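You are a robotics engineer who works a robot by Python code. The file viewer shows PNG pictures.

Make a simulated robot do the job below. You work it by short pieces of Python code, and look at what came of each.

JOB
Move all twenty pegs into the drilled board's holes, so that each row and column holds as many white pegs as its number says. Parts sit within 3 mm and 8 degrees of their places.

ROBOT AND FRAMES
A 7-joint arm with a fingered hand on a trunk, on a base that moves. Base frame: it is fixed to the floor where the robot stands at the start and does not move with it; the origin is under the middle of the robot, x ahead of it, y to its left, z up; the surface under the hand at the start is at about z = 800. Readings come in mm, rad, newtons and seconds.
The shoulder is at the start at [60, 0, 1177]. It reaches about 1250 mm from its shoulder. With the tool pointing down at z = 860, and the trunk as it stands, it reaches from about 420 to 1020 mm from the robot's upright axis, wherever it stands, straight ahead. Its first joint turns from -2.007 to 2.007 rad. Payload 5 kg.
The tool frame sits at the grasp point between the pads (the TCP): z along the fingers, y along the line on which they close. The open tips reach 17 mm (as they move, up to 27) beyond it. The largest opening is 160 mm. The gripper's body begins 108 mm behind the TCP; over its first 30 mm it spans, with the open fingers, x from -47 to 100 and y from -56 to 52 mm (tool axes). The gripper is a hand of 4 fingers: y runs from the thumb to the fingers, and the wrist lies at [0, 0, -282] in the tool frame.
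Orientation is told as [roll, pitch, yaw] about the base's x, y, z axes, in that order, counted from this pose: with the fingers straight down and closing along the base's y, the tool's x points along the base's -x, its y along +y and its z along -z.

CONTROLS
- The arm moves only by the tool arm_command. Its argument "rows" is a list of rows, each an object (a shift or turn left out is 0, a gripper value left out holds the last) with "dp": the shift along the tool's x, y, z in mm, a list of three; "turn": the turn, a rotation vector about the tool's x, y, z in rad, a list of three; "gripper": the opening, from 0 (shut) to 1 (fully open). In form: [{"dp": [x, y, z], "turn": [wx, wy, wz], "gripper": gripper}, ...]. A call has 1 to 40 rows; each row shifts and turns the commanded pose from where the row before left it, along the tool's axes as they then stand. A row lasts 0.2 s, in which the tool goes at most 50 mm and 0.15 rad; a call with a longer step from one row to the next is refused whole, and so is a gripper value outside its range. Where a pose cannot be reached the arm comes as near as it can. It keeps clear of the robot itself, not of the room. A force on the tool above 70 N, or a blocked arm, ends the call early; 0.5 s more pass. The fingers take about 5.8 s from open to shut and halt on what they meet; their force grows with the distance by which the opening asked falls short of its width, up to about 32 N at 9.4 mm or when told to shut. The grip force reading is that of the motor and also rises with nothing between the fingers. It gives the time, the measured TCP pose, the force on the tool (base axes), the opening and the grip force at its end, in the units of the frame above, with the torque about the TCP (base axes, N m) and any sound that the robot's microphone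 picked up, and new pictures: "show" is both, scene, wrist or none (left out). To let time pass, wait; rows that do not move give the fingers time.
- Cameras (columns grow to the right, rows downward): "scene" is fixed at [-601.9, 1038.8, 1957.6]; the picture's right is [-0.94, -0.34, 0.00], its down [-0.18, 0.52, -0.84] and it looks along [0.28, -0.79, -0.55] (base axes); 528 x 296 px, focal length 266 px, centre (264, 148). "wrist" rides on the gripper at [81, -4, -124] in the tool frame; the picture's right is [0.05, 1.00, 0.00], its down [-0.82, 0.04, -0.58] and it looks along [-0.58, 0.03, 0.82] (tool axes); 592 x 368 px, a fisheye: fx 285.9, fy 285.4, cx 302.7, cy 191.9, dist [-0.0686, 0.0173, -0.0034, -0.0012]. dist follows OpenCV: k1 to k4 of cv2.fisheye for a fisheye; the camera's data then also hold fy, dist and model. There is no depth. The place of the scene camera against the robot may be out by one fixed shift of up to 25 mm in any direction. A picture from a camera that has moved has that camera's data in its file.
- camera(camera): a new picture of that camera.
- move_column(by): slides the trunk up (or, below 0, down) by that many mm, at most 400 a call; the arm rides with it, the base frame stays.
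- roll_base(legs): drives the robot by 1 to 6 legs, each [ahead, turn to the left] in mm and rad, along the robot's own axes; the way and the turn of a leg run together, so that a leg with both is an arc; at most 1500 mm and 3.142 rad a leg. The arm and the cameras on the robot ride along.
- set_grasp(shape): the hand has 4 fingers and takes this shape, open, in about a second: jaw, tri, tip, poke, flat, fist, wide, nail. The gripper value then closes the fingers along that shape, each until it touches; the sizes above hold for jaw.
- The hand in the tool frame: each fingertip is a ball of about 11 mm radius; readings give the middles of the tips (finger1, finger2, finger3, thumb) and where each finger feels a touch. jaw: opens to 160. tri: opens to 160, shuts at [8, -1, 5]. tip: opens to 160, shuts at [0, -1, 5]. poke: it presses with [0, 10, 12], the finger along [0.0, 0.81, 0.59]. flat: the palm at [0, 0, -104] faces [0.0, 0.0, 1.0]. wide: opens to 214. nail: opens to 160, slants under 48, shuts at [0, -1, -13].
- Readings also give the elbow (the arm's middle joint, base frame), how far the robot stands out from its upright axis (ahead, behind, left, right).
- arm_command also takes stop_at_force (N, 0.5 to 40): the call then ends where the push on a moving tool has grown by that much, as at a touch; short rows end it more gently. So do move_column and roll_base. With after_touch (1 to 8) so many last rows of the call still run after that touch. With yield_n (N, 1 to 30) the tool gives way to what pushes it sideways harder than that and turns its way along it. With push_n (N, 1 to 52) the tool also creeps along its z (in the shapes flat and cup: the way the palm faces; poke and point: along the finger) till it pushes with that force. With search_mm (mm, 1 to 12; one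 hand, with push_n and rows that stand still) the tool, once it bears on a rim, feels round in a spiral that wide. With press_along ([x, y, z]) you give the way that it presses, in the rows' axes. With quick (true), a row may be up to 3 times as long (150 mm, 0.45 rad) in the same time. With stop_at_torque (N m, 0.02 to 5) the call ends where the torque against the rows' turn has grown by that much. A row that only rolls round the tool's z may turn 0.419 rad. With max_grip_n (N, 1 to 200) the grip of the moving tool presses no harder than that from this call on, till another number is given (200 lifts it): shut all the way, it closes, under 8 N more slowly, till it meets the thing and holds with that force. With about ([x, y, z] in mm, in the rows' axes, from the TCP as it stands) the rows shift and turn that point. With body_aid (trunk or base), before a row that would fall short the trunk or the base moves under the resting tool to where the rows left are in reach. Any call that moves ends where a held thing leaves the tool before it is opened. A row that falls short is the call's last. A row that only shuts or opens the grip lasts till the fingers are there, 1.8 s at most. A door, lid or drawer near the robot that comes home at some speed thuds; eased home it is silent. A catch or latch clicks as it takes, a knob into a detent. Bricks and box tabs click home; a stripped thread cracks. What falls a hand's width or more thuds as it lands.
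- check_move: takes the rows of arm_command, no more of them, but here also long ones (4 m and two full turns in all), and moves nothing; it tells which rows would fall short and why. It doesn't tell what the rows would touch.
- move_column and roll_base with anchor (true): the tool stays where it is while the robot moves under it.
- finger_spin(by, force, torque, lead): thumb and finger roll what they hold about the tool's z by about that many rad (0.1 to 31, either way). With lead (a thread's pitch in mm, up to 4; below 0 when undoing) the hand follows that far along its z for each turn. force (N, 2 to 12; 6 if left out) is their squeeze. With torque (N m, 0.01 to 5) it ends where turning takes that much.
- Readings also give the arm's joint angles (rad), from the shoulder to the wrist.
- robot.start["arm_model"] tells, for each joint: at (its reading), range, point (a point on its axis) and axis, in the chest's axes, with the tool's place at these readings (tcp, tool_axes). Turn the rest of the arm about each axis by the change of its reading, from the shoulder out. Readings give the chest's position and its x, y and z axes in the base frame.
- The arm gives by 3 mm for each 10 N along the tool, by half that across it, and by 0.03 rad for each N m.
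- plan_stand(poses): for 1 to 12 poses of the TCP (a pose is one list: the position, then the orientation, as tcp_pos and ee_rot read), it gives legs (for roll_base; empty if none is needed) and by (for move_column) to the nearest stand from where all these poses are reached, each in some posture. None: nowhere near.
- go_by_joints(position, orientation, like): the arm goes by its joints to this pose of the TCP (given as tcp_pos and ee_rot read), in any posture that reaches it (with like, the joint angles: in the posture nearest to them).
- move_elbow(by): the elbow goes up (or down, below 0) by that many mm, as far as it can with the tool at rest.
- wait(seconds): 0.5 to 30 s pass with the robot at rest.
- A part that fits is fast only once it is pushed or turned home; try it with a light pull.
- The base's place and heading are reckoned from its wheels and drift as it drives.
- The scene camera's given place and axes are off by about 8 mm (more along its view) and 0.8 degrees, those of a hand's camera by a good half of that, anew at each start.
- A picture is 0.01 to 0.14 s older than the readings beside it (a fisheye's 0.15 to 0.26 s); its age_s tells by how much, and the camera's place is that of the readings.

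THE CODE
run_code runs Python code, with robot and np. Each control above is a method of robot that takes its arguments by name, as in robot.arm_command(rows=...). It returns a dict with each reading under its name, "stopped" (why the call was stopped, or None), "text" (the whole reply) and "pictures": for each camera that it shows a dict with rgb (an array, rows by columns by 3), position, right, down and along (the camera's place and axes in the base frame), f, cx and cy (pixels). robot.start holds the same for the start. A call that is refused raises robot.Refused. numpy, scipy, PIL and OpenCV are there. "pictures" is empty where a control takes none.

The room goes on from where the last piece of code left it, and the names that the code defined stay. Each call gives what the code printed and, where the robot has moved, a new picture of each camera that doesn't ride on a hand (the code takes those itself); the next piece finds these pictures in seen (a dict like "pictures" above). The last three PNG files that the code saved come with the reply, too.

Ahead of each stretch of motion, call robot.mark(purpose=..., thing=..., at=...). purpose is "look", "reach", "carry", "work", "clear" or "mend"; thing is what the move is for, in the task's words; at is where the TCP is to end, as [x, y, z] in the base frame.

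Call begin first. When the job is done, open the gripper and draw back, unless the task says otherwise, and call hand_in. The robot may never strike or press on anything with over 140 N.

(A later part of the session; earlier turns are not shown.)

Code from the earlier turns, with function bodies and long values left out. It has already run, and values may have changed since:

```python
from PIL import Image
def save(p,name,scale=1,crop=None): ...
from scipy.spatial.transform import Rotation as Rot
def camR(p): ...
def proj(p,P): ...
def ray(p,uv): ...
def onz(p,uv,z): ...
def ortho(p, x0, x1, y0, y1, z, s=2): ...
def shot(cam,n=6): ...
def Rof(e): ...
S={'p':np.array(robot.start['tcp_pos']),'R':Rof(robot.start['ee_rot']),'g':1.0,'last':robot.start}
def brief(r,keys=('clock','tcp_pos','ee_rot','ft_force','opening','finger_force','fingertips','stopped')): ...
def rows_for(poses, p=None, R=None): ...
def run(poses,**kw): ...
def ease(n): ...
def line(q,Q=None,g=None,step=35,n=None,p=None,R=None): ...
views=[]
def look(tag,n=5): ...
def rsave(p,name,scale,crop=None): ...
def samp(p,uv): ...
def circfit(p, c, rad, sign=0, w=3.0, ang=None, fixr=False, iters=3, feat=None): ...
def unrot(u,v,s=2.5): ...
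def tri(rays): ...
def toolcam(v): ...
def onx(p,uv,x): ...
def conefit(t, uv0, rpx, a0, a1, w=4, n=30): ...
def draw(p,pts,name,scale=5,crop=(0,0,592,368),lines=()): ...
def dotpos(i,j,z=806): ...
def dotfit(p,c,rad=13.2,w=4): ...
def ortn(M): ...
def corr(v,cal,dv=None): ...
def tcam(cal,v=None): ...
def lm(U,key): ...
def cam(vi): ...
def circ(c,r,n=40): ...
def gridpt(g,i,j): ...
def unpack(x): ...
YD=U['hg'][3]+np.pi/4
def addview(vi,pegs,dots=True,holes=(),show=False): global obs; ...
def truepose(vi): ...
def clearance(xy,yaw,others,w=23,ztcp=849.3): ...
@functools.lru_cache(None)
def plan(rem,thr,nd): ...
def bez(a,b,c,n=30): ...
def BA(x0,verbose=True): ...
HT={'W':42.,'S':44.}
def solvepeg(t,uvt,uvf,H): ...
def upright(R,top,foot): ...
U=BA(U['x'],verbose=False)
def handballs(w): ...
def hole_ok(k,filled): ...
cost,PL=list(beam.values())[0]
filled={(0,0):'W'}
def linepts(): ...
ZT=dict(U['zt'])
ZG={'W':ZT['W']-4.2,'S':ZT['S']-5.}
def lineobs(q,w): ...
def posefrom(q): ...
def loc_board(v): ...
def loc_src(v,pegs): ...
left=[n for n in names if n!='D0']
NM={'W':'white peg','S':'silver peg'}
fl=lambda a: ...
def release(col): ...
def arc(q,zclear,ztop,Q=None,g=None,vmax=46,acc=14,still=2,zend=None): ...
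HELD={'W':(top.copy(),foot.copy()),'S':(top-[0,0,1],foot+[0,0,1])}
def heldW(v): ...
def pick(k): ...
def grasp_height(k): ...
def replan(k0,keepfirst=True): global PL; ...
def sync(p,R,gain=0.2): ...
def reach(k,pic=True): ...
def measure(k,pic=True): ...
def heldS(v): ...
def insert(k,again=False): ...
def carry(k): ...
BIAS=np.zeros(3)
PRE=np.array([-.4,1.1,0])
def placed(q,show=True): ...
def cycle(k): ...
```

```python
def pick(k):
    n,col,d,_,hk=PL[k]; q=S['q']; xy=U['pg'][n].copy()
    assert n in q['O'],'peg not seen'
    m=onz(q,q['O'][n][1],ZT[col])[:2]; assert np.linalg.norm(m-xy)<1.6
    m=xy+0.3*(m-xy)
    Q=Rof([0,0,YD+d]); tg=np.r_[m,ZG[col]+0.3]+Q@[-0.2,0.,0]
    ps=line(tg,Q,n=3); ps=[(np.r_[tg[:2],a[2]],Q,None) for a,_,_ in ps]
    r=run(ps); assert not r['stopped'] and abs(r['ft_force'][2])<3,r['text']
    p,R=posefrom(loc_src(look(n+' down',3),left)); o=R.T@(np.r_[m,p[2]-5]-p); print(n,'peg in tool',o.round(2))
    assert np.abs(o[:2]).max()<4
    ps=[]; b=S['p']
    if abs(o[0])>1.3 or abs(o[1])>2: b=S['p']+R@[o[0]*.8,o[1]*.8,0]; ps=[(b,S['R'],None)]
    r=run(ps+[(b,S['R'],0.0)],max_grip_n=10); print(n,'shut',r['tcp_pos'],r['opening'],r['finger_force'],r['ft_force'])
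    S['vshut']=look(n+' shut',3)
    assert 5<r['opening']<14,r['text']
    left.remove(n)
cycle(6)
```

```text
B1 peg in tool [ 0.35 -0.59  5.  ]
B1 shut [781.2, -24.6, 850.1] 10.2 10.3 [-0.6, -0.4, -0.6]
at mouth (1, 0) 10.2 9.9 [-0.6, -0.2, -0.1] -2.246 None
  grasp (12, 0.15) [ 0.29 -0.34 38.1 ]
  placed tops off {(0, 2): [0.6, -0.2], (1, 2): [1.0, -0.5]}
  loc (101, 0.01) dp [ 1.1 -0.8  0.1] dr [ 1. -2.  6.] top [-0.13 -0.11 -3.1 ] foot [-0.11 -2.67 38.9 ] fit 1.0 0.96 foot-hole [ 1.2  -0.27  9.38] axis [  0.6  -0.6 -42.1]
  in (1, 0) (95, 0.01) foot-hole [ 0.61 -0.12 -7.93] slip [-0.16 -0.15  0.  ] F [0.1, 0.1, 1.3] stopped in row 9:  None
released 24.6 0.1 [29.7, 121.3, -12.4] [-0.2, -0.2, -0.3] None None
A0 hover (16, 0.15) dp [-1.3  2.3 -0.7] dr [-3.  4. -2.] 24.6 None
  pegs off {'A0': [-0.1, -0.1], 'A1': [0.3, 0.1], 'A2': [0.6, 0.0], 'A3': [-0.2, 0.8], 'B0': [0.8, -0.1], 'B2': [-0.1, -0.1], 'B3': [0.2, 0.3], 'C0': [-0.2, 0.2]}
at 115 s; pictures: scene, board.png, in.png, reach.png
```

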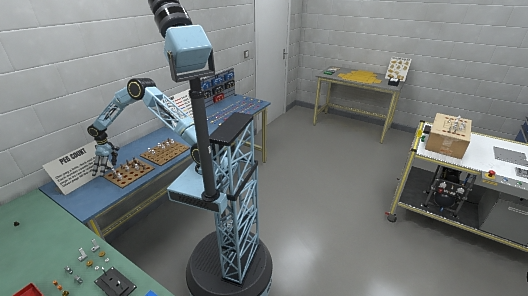

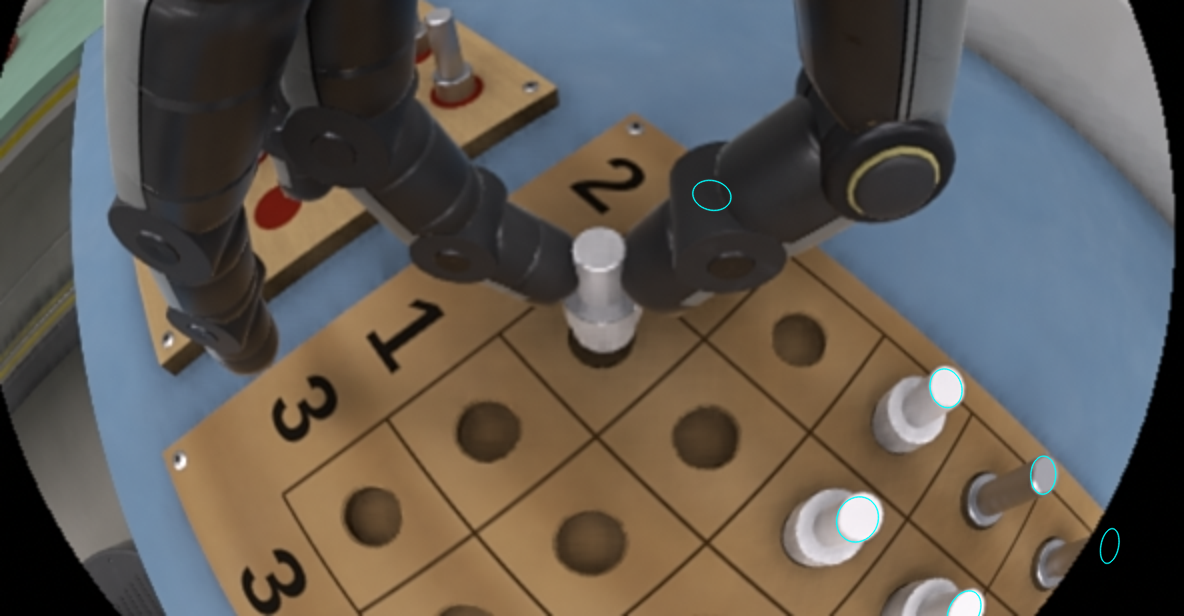

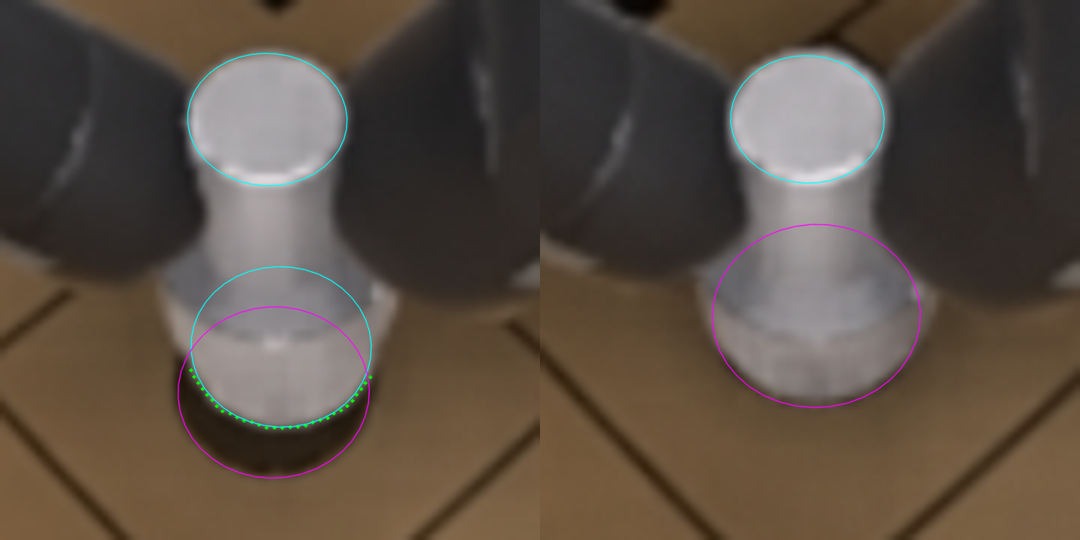

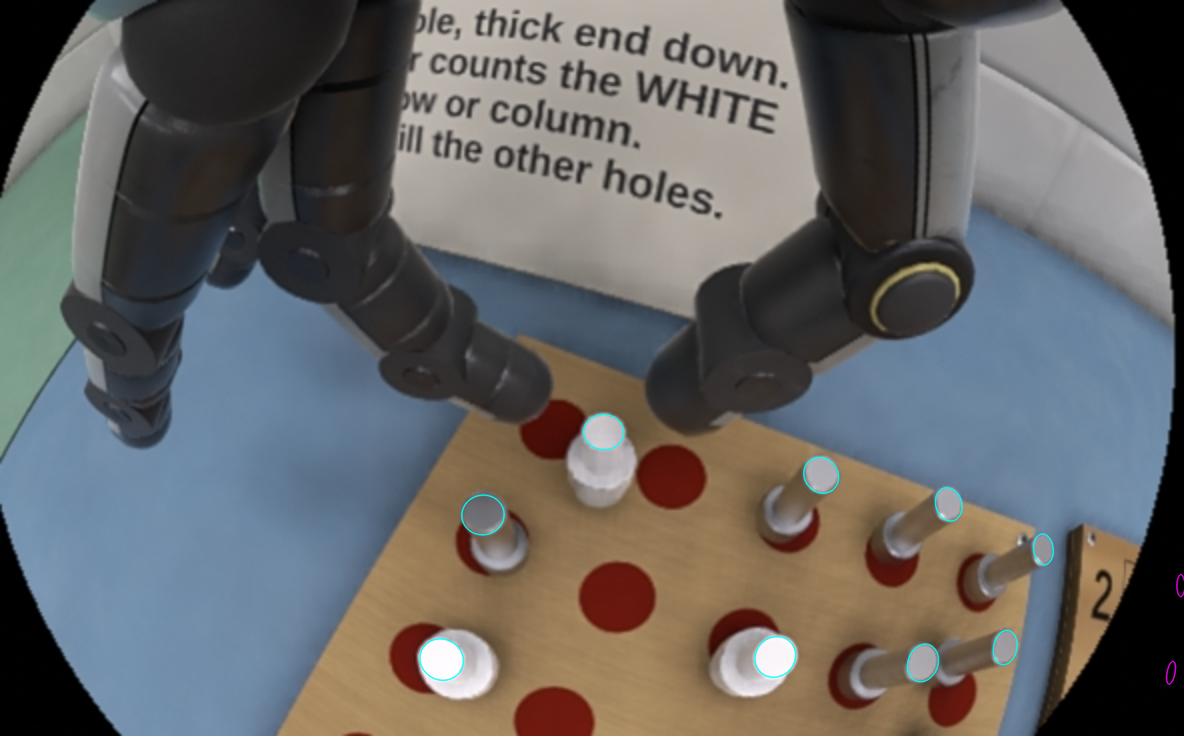

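```python
for n,d in {'B0':(.8,-.2),'A1':(.3,.1),'A2':(.5,0)}.items(): U['pg'][n]=U['pg'][n]+d
cycle(7)
```

```text
A0 peg in tool [-0.62  0.03  5.  ]
A0 shut [839.5, -7.6, 849.4] 11.0 9.7 [0.3, 0.0, 0.5]
at mouth (2, 2) 11.0 10.5 [-0.7, 0.6, -0.4] -2.361 None
  grasp (12, 0.12) [-0.24  0.96 38.64]
  placed tops off {(0, 0): [1.3, 0.8], (1, 4): [0.8, -0.8], (1, 3): [0.8, -0.4], (1, 0): [0.7, 1.0]}
  loc (150, 0.04) dp [ 0.6 -2.7  0.8] dr [1. 4. 1.] top [-0.6  -0.   -2.56] foot [-0.79 -1.76 39.44] fit 1.0 0.92 foot-hole [ 0.48 -1.1   9.6 ] axis [  0.    0.2 -42. ]
  in (2, 2) (151, 0.05) foot-hole [ 0.02  0.89 -8.2 ] slip [-0.43 -0.11  0.  ] F [0.9, -1.0, 1.7] stopped in row 9:  None
released 23.9 0.0 [30.0, 119.8, -11.4] [-0.6, -0.3, 0.0] None None
B0 hover (12, 0.07) dp [ 1.3 -1.2  0.8] dr [-0. -4. -5.] 23.8 None
  pegs off {'A1': [0.5, -0.2], 'A2': [-0.1, 0.2], 'B0': [-0.3, -0.2], 'B2': [0.0, -0.0], 'C0': [-0.1, 0.0]}
at 128 s; pictures: scene, board.png, in.png, reach.png
```

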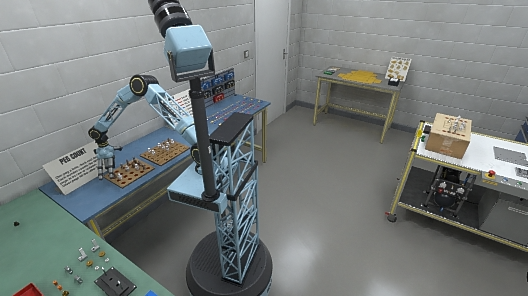

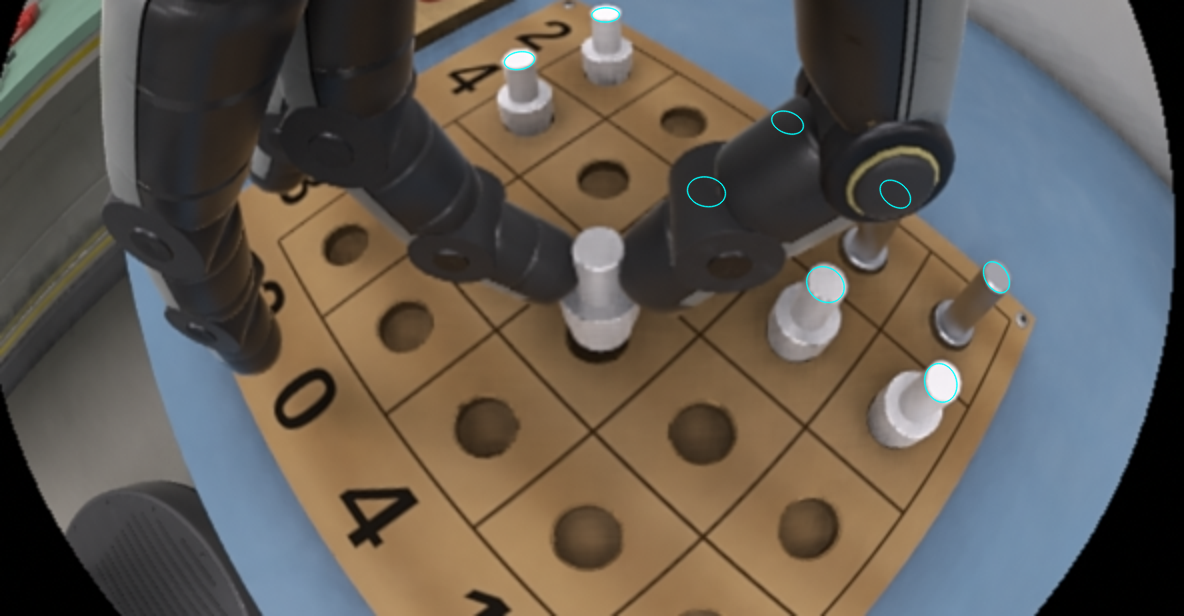

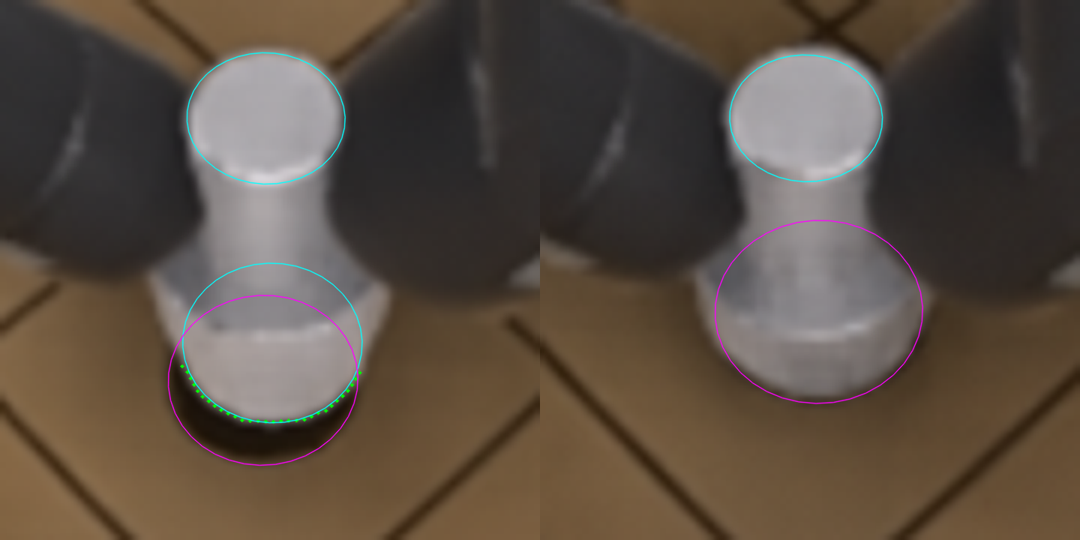

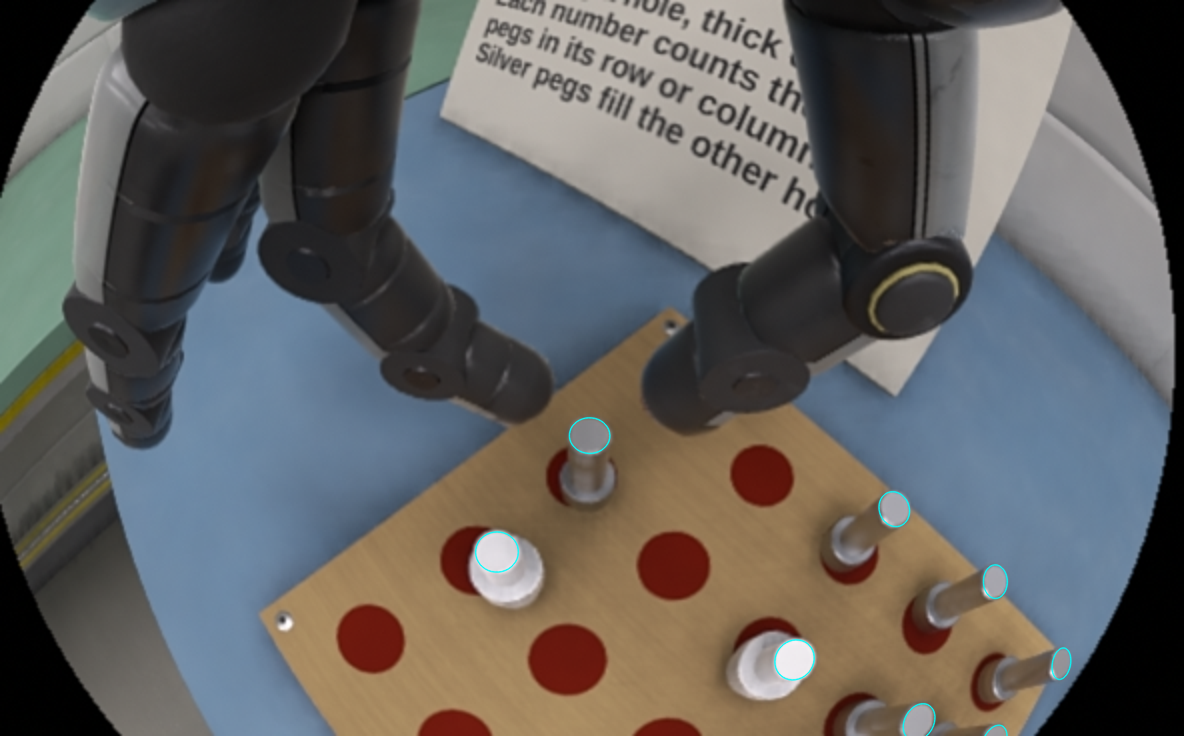

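```python
cycle(8)
```

```text
B0 peg in tool [ 0.53 -1.05  5.  ]
B0 shut [805.8, 21.4, 851.1] 11.4 9.5 [0.0, -0.4, 0.4]
at mouth (0, 1) 11.4 9.8 [-0.1, -0.1, 0.4] -2.321 None
  grasp (9, 0.1) [ 0.81 -0.94 38.83]
  placed tops off {(0, 2): [0.3, 0.1], (1, 2): [0.7, -0.0], (0, 3): [0.3, -0.6], (1, 0): [-0.2, 0.9]}
  ring [ 0.28 -1.65 28.13] 0.92 -> [ 0.34 -2.16 39.63]
  loc (115, 0.01) dp [-1.2 -0.5 -2.2] dr [ 1. -1. -1.] top [ 0.11 -0.21 -4.37] foot [-0.04 -2.22 39.63] fit 1.0 0.77 foot-hole [-1.56  0.13  6.85] axis [  0.2  -0.1 -44. ]
  in (0, 1) (107, 0.01) foot-hole [ 1.11  0.88 -8.25] slip [-0.19  0.11  0.  ] F [0.7, -0.8, 1.4] stopped in row 10: None
released 23.8 0.0 [30.9, 120.8, -11.5] [1.3, -0.8, -0.3] None None
C0 hover (15, 0.07) dp [0.1 2.4 1.4] dr [ 1. -3. -4.] 24.4 None
  pegs off {'A1': [0.5, -0.1], 'A2': [-0.7, 0.2], 'B2': [0.0, -0.1], 'B3': [0.1, 0.2], 'C0': [-0.0, 0.0]}
at 142 s; pictures: scene, board.png, in.png, reach.png
```

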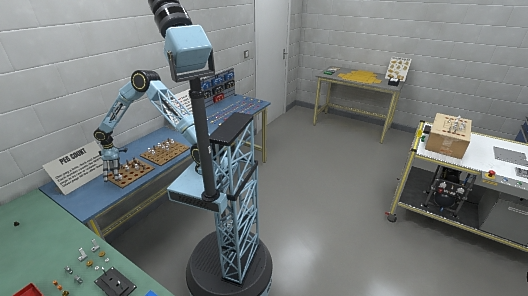

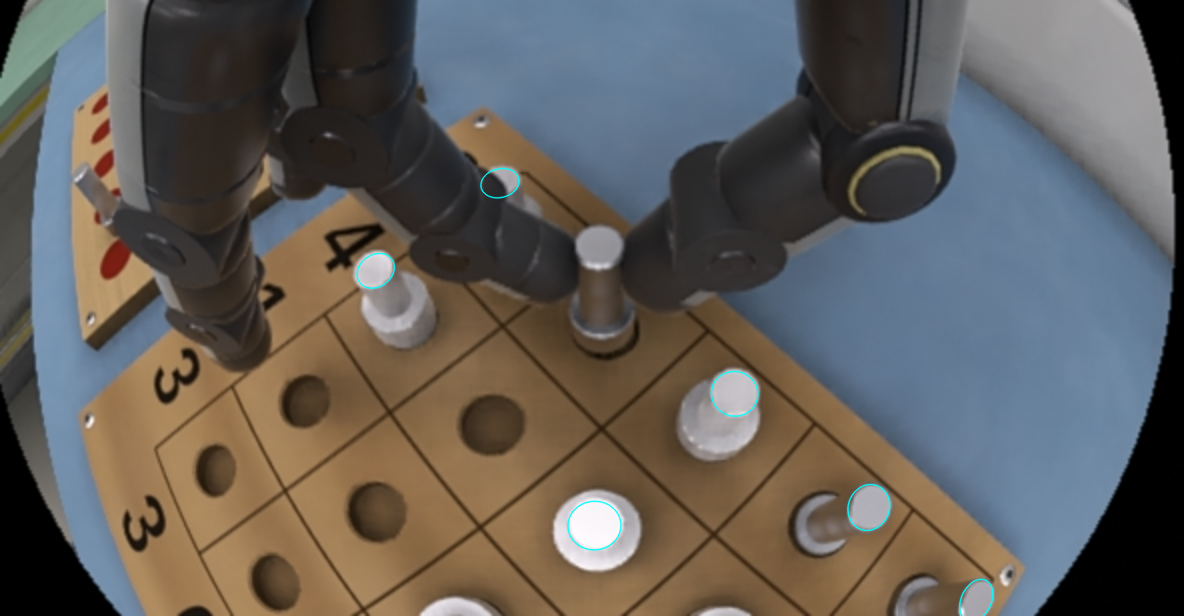

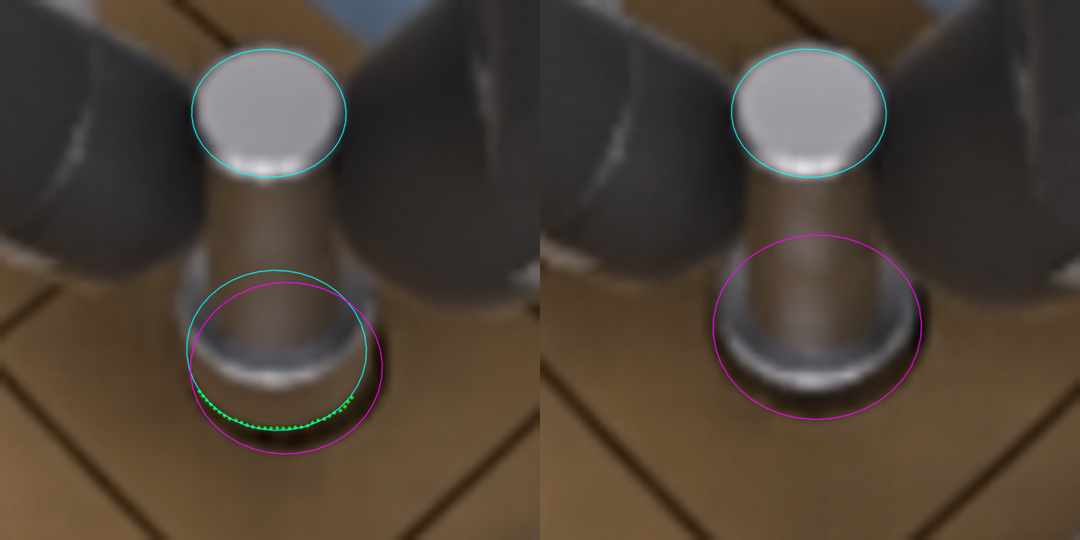

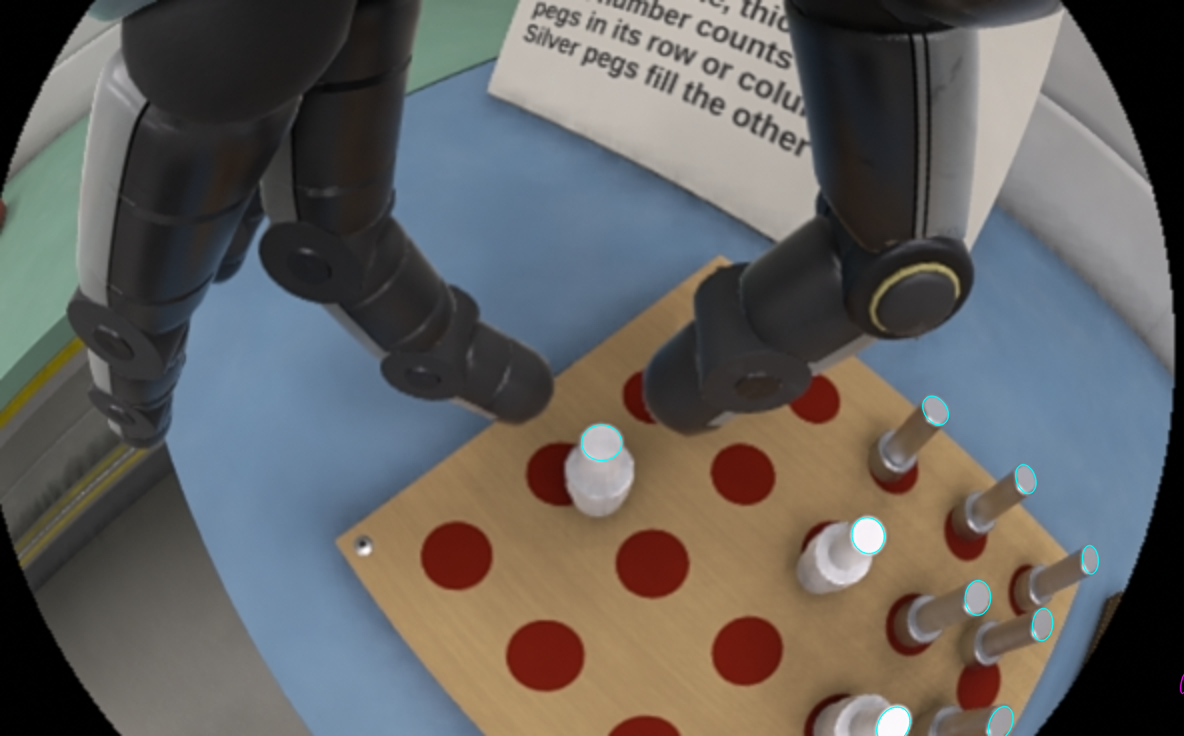

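```python
def cycle(k):
    global BIAS
    pick(k); carry(k); grasp_height(k); placed(loc_board(views[-1]))
    if not measure(k): print('CHECK mouth'); return
    e=S['p']+S['Rt']@S['held'][1]-gridpt(U['hg'],*PL[k][4]); BIAS=np.r_[0.2*e[:2]-[.3,.15],0]
    if not insert(k): print('CHECK insert'); return
    release(PL[k][1])
    if k+1<len(PL): reach(k+1)
cycle(9)
```

```text
C0 peg in tool [-0.22 -0.31  5.  ]
C0 shut [761.4, 19.4, 848.7] 11.4 5.8 [0.5, -0.7, 0.3]
at mouth (3, 4) 8.9 10.3 [0.4, 0.8, -0.2] -2.492 None
  grasp (10, 0.07) [ 0.2  -0.09 37.61]
  placed tops off {(1, 3): [1.4, 0.5], (1, 2): [2.3, 1.0], (0, 3): [1.6, 0.1], (1, 0): [1.4, 1.9], (2, 2): [1.3, 1.3]}
  loc (66, 0.01) dp [ 1.1 -0.1 -2.1] dr [ 2. -3.  2.] top [-0.66 -0.   -3.59] foot [-0.53 -2.16 38.41] fit 0.97 0.96 foot-hole [1.28 1.03 7.63] axis [  0.3  -0.2 -42.1]
  in (3, 4) (69, 0.01) foot-hole [ 0.31 -0.69 -0.61] slip [ 0.27 -0.29  0.  ] F [0.4, 0.6, 1.6] stopped in row 5:  None
CHECK insert
at 150 s; pictures: scene, board.png, in.png
```

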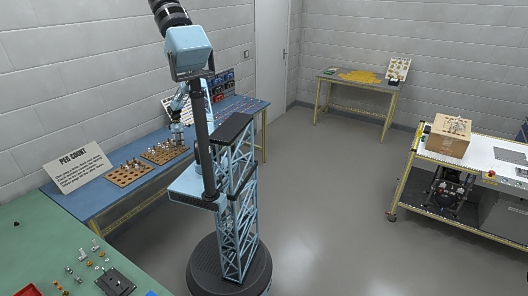

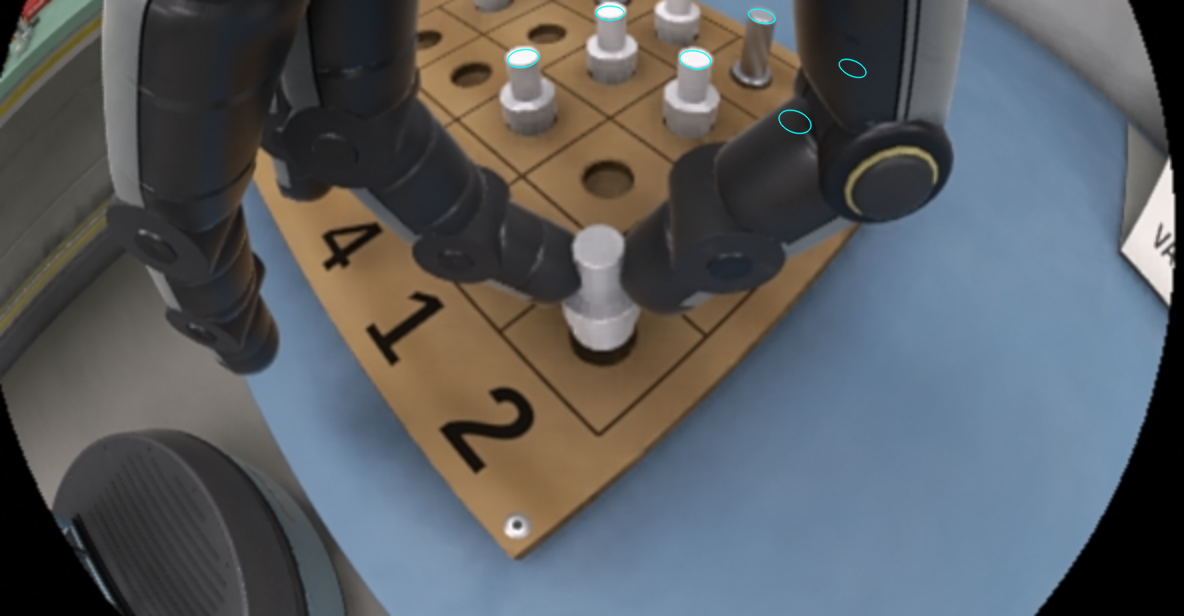

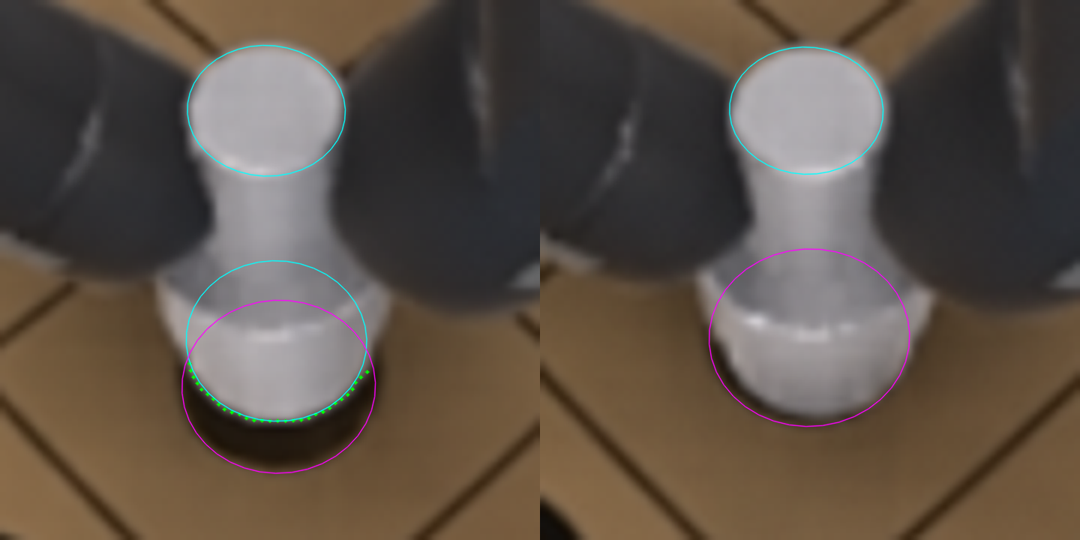

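```python
top,foot,f,ft=heldW(views[-1]); print(top,foot,f['inl'],S['p']+S['Rt']@foot-gridpt(U['hg'],3,4))
if f['inl']>.8 and np.linalg.norm(foot-S['held'][1])<1.5: S['held']=(top,foot+[0.5,0,0])
else: S['held']=(S['held'][0],S['held'][1]+[0.3,0,0])
if insert(9,True): release('W'); reach(10)
```

```text
[-0.39839218 -0.28874758 -3.59160282] [-1.22633452 -2.17163542 38.40839718] 1.0 [ 0.9086696  -0.33120949 -0.60684436]
  in (3, 4) (71, 0.02) foot-hole [-0.14 -0.55 -2.13] slip [ 0.13 -0.15  0.  ] F [-0.3, 1.5, 0.4] stopped in row 2:  None
at 151 s; pictures: scene, in.png
```

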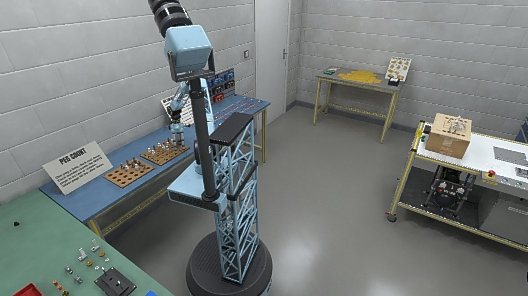

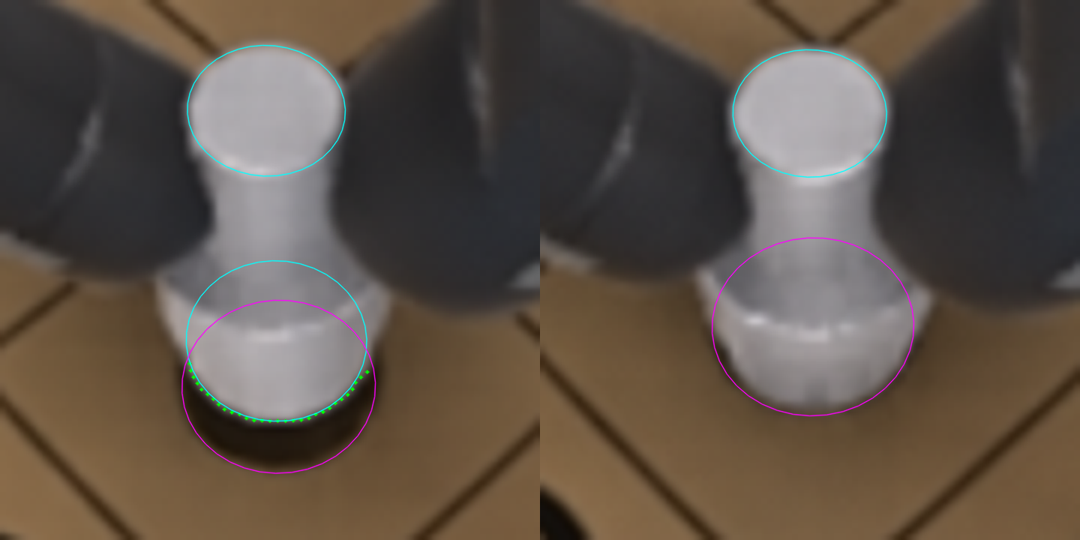

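```python
S['held']=(S['held'][0],S['held'][1]+[0.8,-0.1,0])
if insert(9,True): release('W'); reach(10)
```

```text
in (3, 4) (70, 0.03) foot-hole [-0.52 -0.24 -7.2 ] slip [-0.12  0.21  0.  ] F [-0.8, -0.9, 2.2] stopped in row 7:  None
released 24.2 0.0 [29.9, 123.0, -12.4] [0.2, 0.0, -0.1] None None
A1 hover (17, 0.07) dp [-0.4  1.6  0.1] dr [ 0.  6. -4.] 24.2 None
  pegs off {'A1': [0.1, -0.7], 'A2': [-0.6, 0.1], 'A3': [0.1, -0.0], 'B2': [-0.1, -0.1], 'B3': [0.3, 0.2]}
at 157 s; pictures: scene, in.png, reach.png
```

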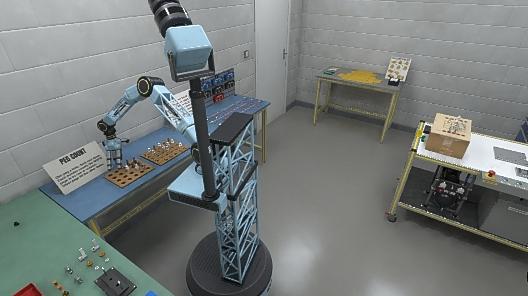

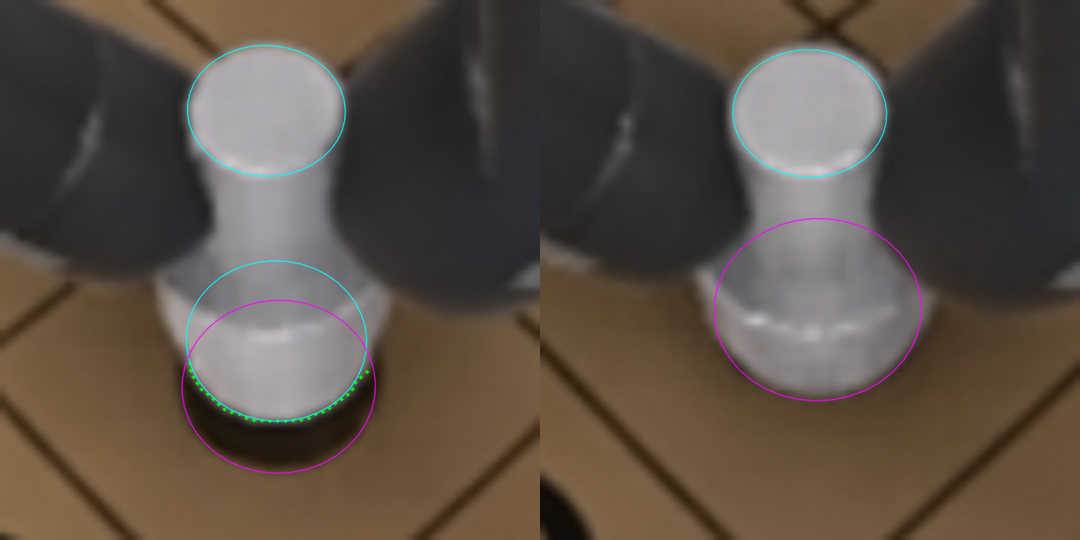

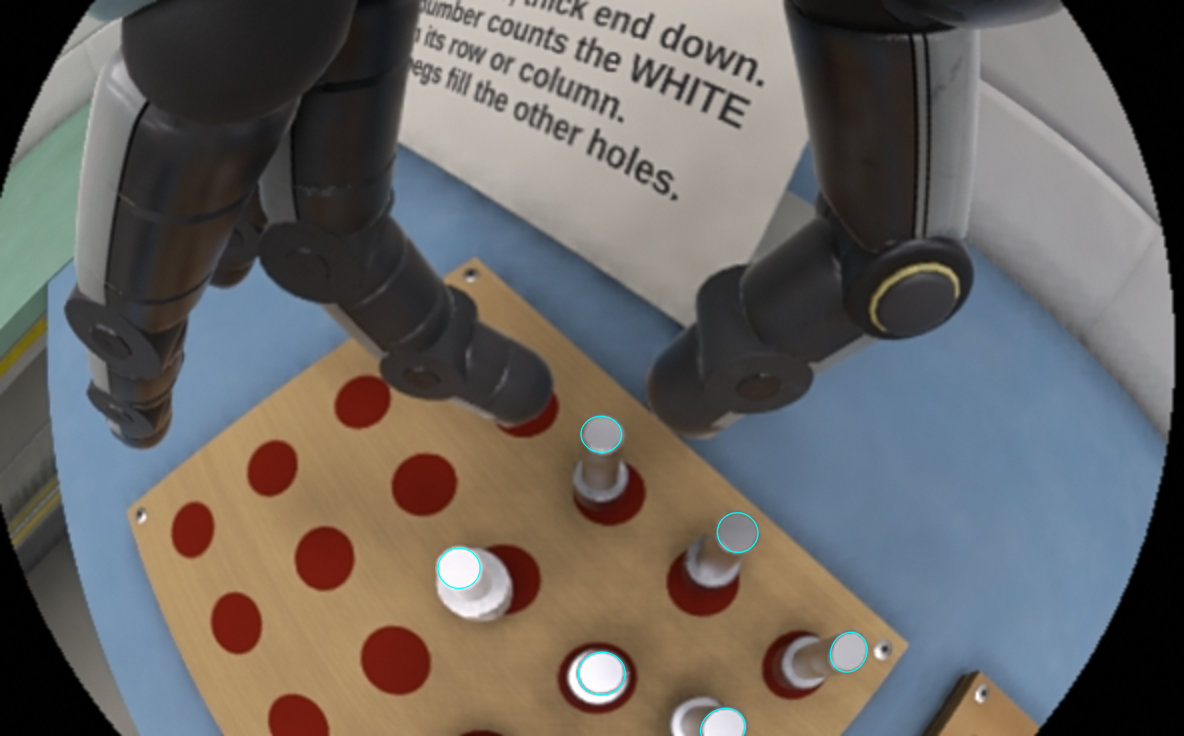

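```python
U['pg']['A2']=U['pg']['A2']+[-.4,0.1]
def cycle(k):
    global BIAS
    pick(k); carry(k); grasp_height(k); placed(loc_board(views[-1]))
    if not measure(k): print('CHECK mouth'); return
    e=S['p']+S['Rt']@S['held'][1]-gridpt(U['hg'],*PL[k][4]); BIAS=np.r_[0.2*e[:2]+([.45,.35] if PL[k][1]=='W' else [.1,.1]),0]
    if not insert(k): print('CHECK insert'); return
    release(PL[k][1])
    if k+1<len(PL): reach(k+1)
cycle(10)
```

```text
A1 peg in tool [-0.9   1.31  5.  ]
A1 shut [834.7, -77.8, 850.0] 9.2 9.3 [0.5, 0.1, -0.6]
at mouth (1, 1) 8.9 10.5 [0.4, 0.3, -0.6] -2.306 None
  grasp (16, 0.08) [-1.01  1.34 39.61]
  placed tops off {(0, 0): [1.0, 0.5], (0, 2): [0.7, 0.1], (1, 3): [0.4, -0.6], (1, 2): [1.3, -0.2], (0, 3): [0.7, -0.7], (2, 2): [-0.3, 0.4]}
  ring [-1.49 -0.34 28.91] 1.0 -> [-1.42 -0.63 40.41]
  loc (128, 0.01) dp [ 0.5 -2.5  0.2] dr [ 3.  0. -2.] top [-1.7   0.5  -3.59] foot [-1.8  -0.57 40.41] fit 1.0 0.67 foot-hole [0.76 0.58 8.58] axis [ -0.4   0.8 -44. ]
  in (1, 1) (122, 0.01) foot-hole [ 0.01  0.02 -8.23] slip [-0.09  0.14  0.  ] F [-0.1, -0.1, 1.2] stopped in row 9:  None
released 22.5 0.1 [29.9, 122.5, -14.1] [0.0, -0.3, -0.1] None None
B2 hover (18, 0.08) dp [ 0.1  2.7 -0.1] dr [-4. -1.  3.] 22.5 None
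  pegs off {'A2': [0.1, -0.1], 'A3': [-0.0, 0.0], 'B2': [-0.1, -0.1], 'B3': [-0.7, 0.2], 'B4': [0.2, -0.1], 'B5': [0.5, 0.1], 'C3': [0.1, 0.1]}
at 170 s; pictures: scene, board.png, in.png, reach.png
```

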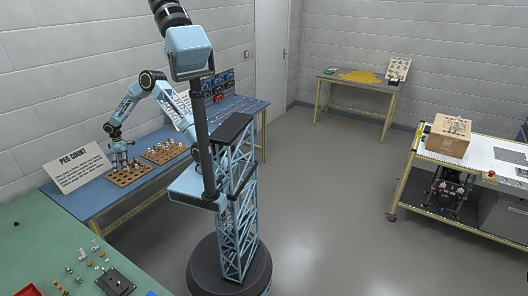

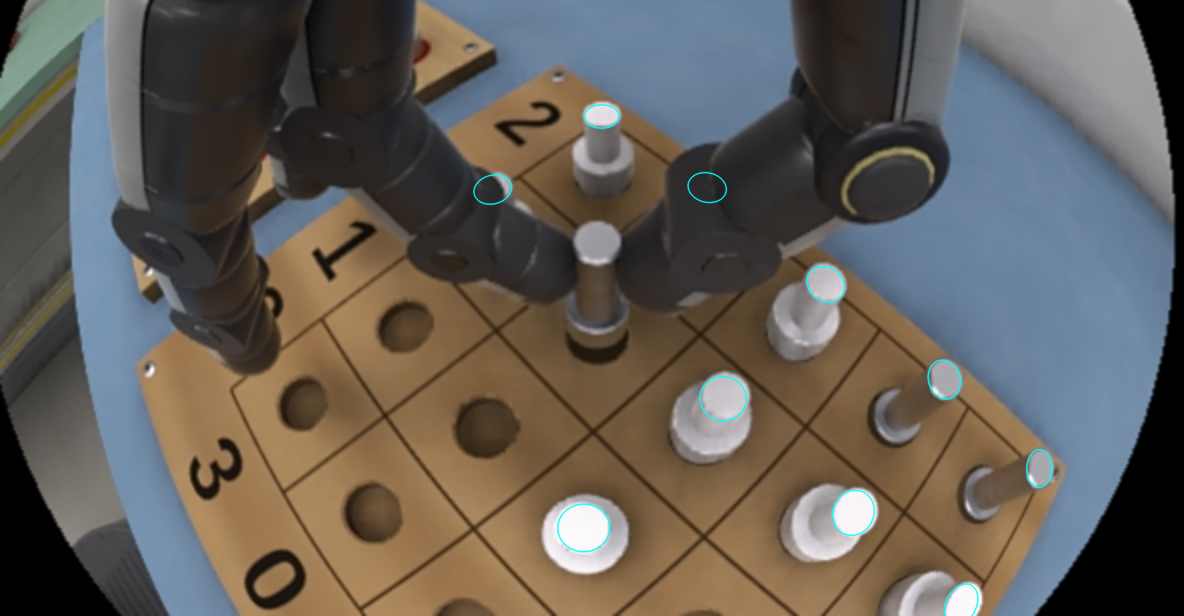

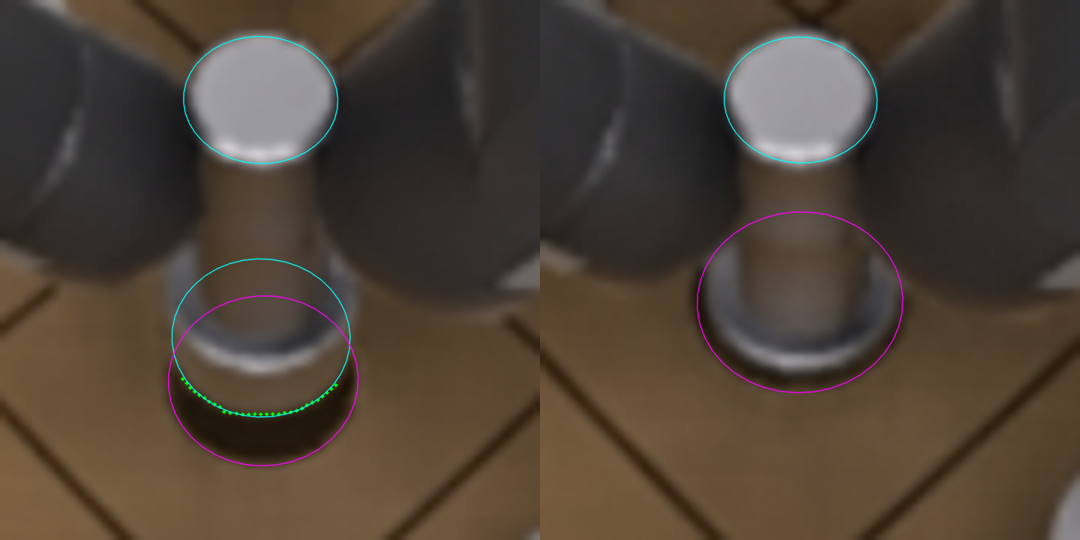

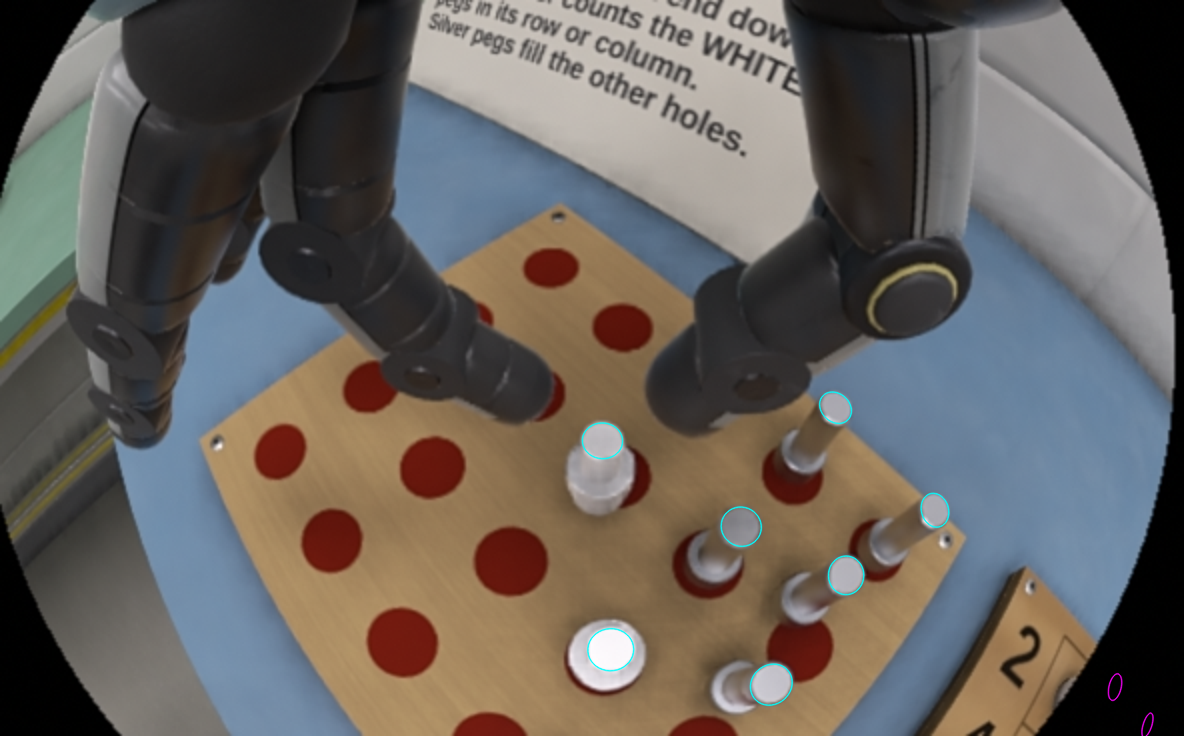

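```python
cycle(11)
```

```text
B2 peg in tool [ 0.13 -0.26  5.  ]
B2 shut [777.2, -68.1, 848.9] 10.5 5.4 [-0.1, 0.4, 1.4]
at mouth (3, 0) 7.7 9.9 [-0.1, -0.3, 0.6] -2.21 None
  grasp (16, 0.12) [-0.79  0.1  37.51]
  placed tops off {(0, 2): [1.4, -0.6], (1, 3): [1.1, -1.1], (1, 2): [1.9, -0.8], (2, 2): [0.6, -0.4]}
  loc (107, 0.01) dp [ 0.3 -1.  -1.3] dr [1. 6. 0.] top [-0.92  0.84 -3.69] foot [-1.04 -1.52 38.31] fit 1.0 0.9 foot-hole [0.28 0.91 8.61] axis [  0.2  -0.3 -42.1]
  in (3, 0) (100, 0.01) foot-hole [-0.03 -0.31 -6.83] slip [-0.05 -0.38  0.  ] F [0.0, 1.1, 2.3] stopped in row 8:  None
released 23.8 0.1 [29.9, 119.1, -9.9] [0.1, 1.5, 0.1] None None
C4 hover (15, 0.05) dp [ 0.5 -0.7  0.9] dr [ 2. -1.  1.] 23.9 None
  pegs off {'B3': [0.0, 0.0], 'C3': [0.1, 0.0], 'C4': [-0.8, -0.5]}
at 181 s; pictures: scene, board.png, in.png, reach.png
```

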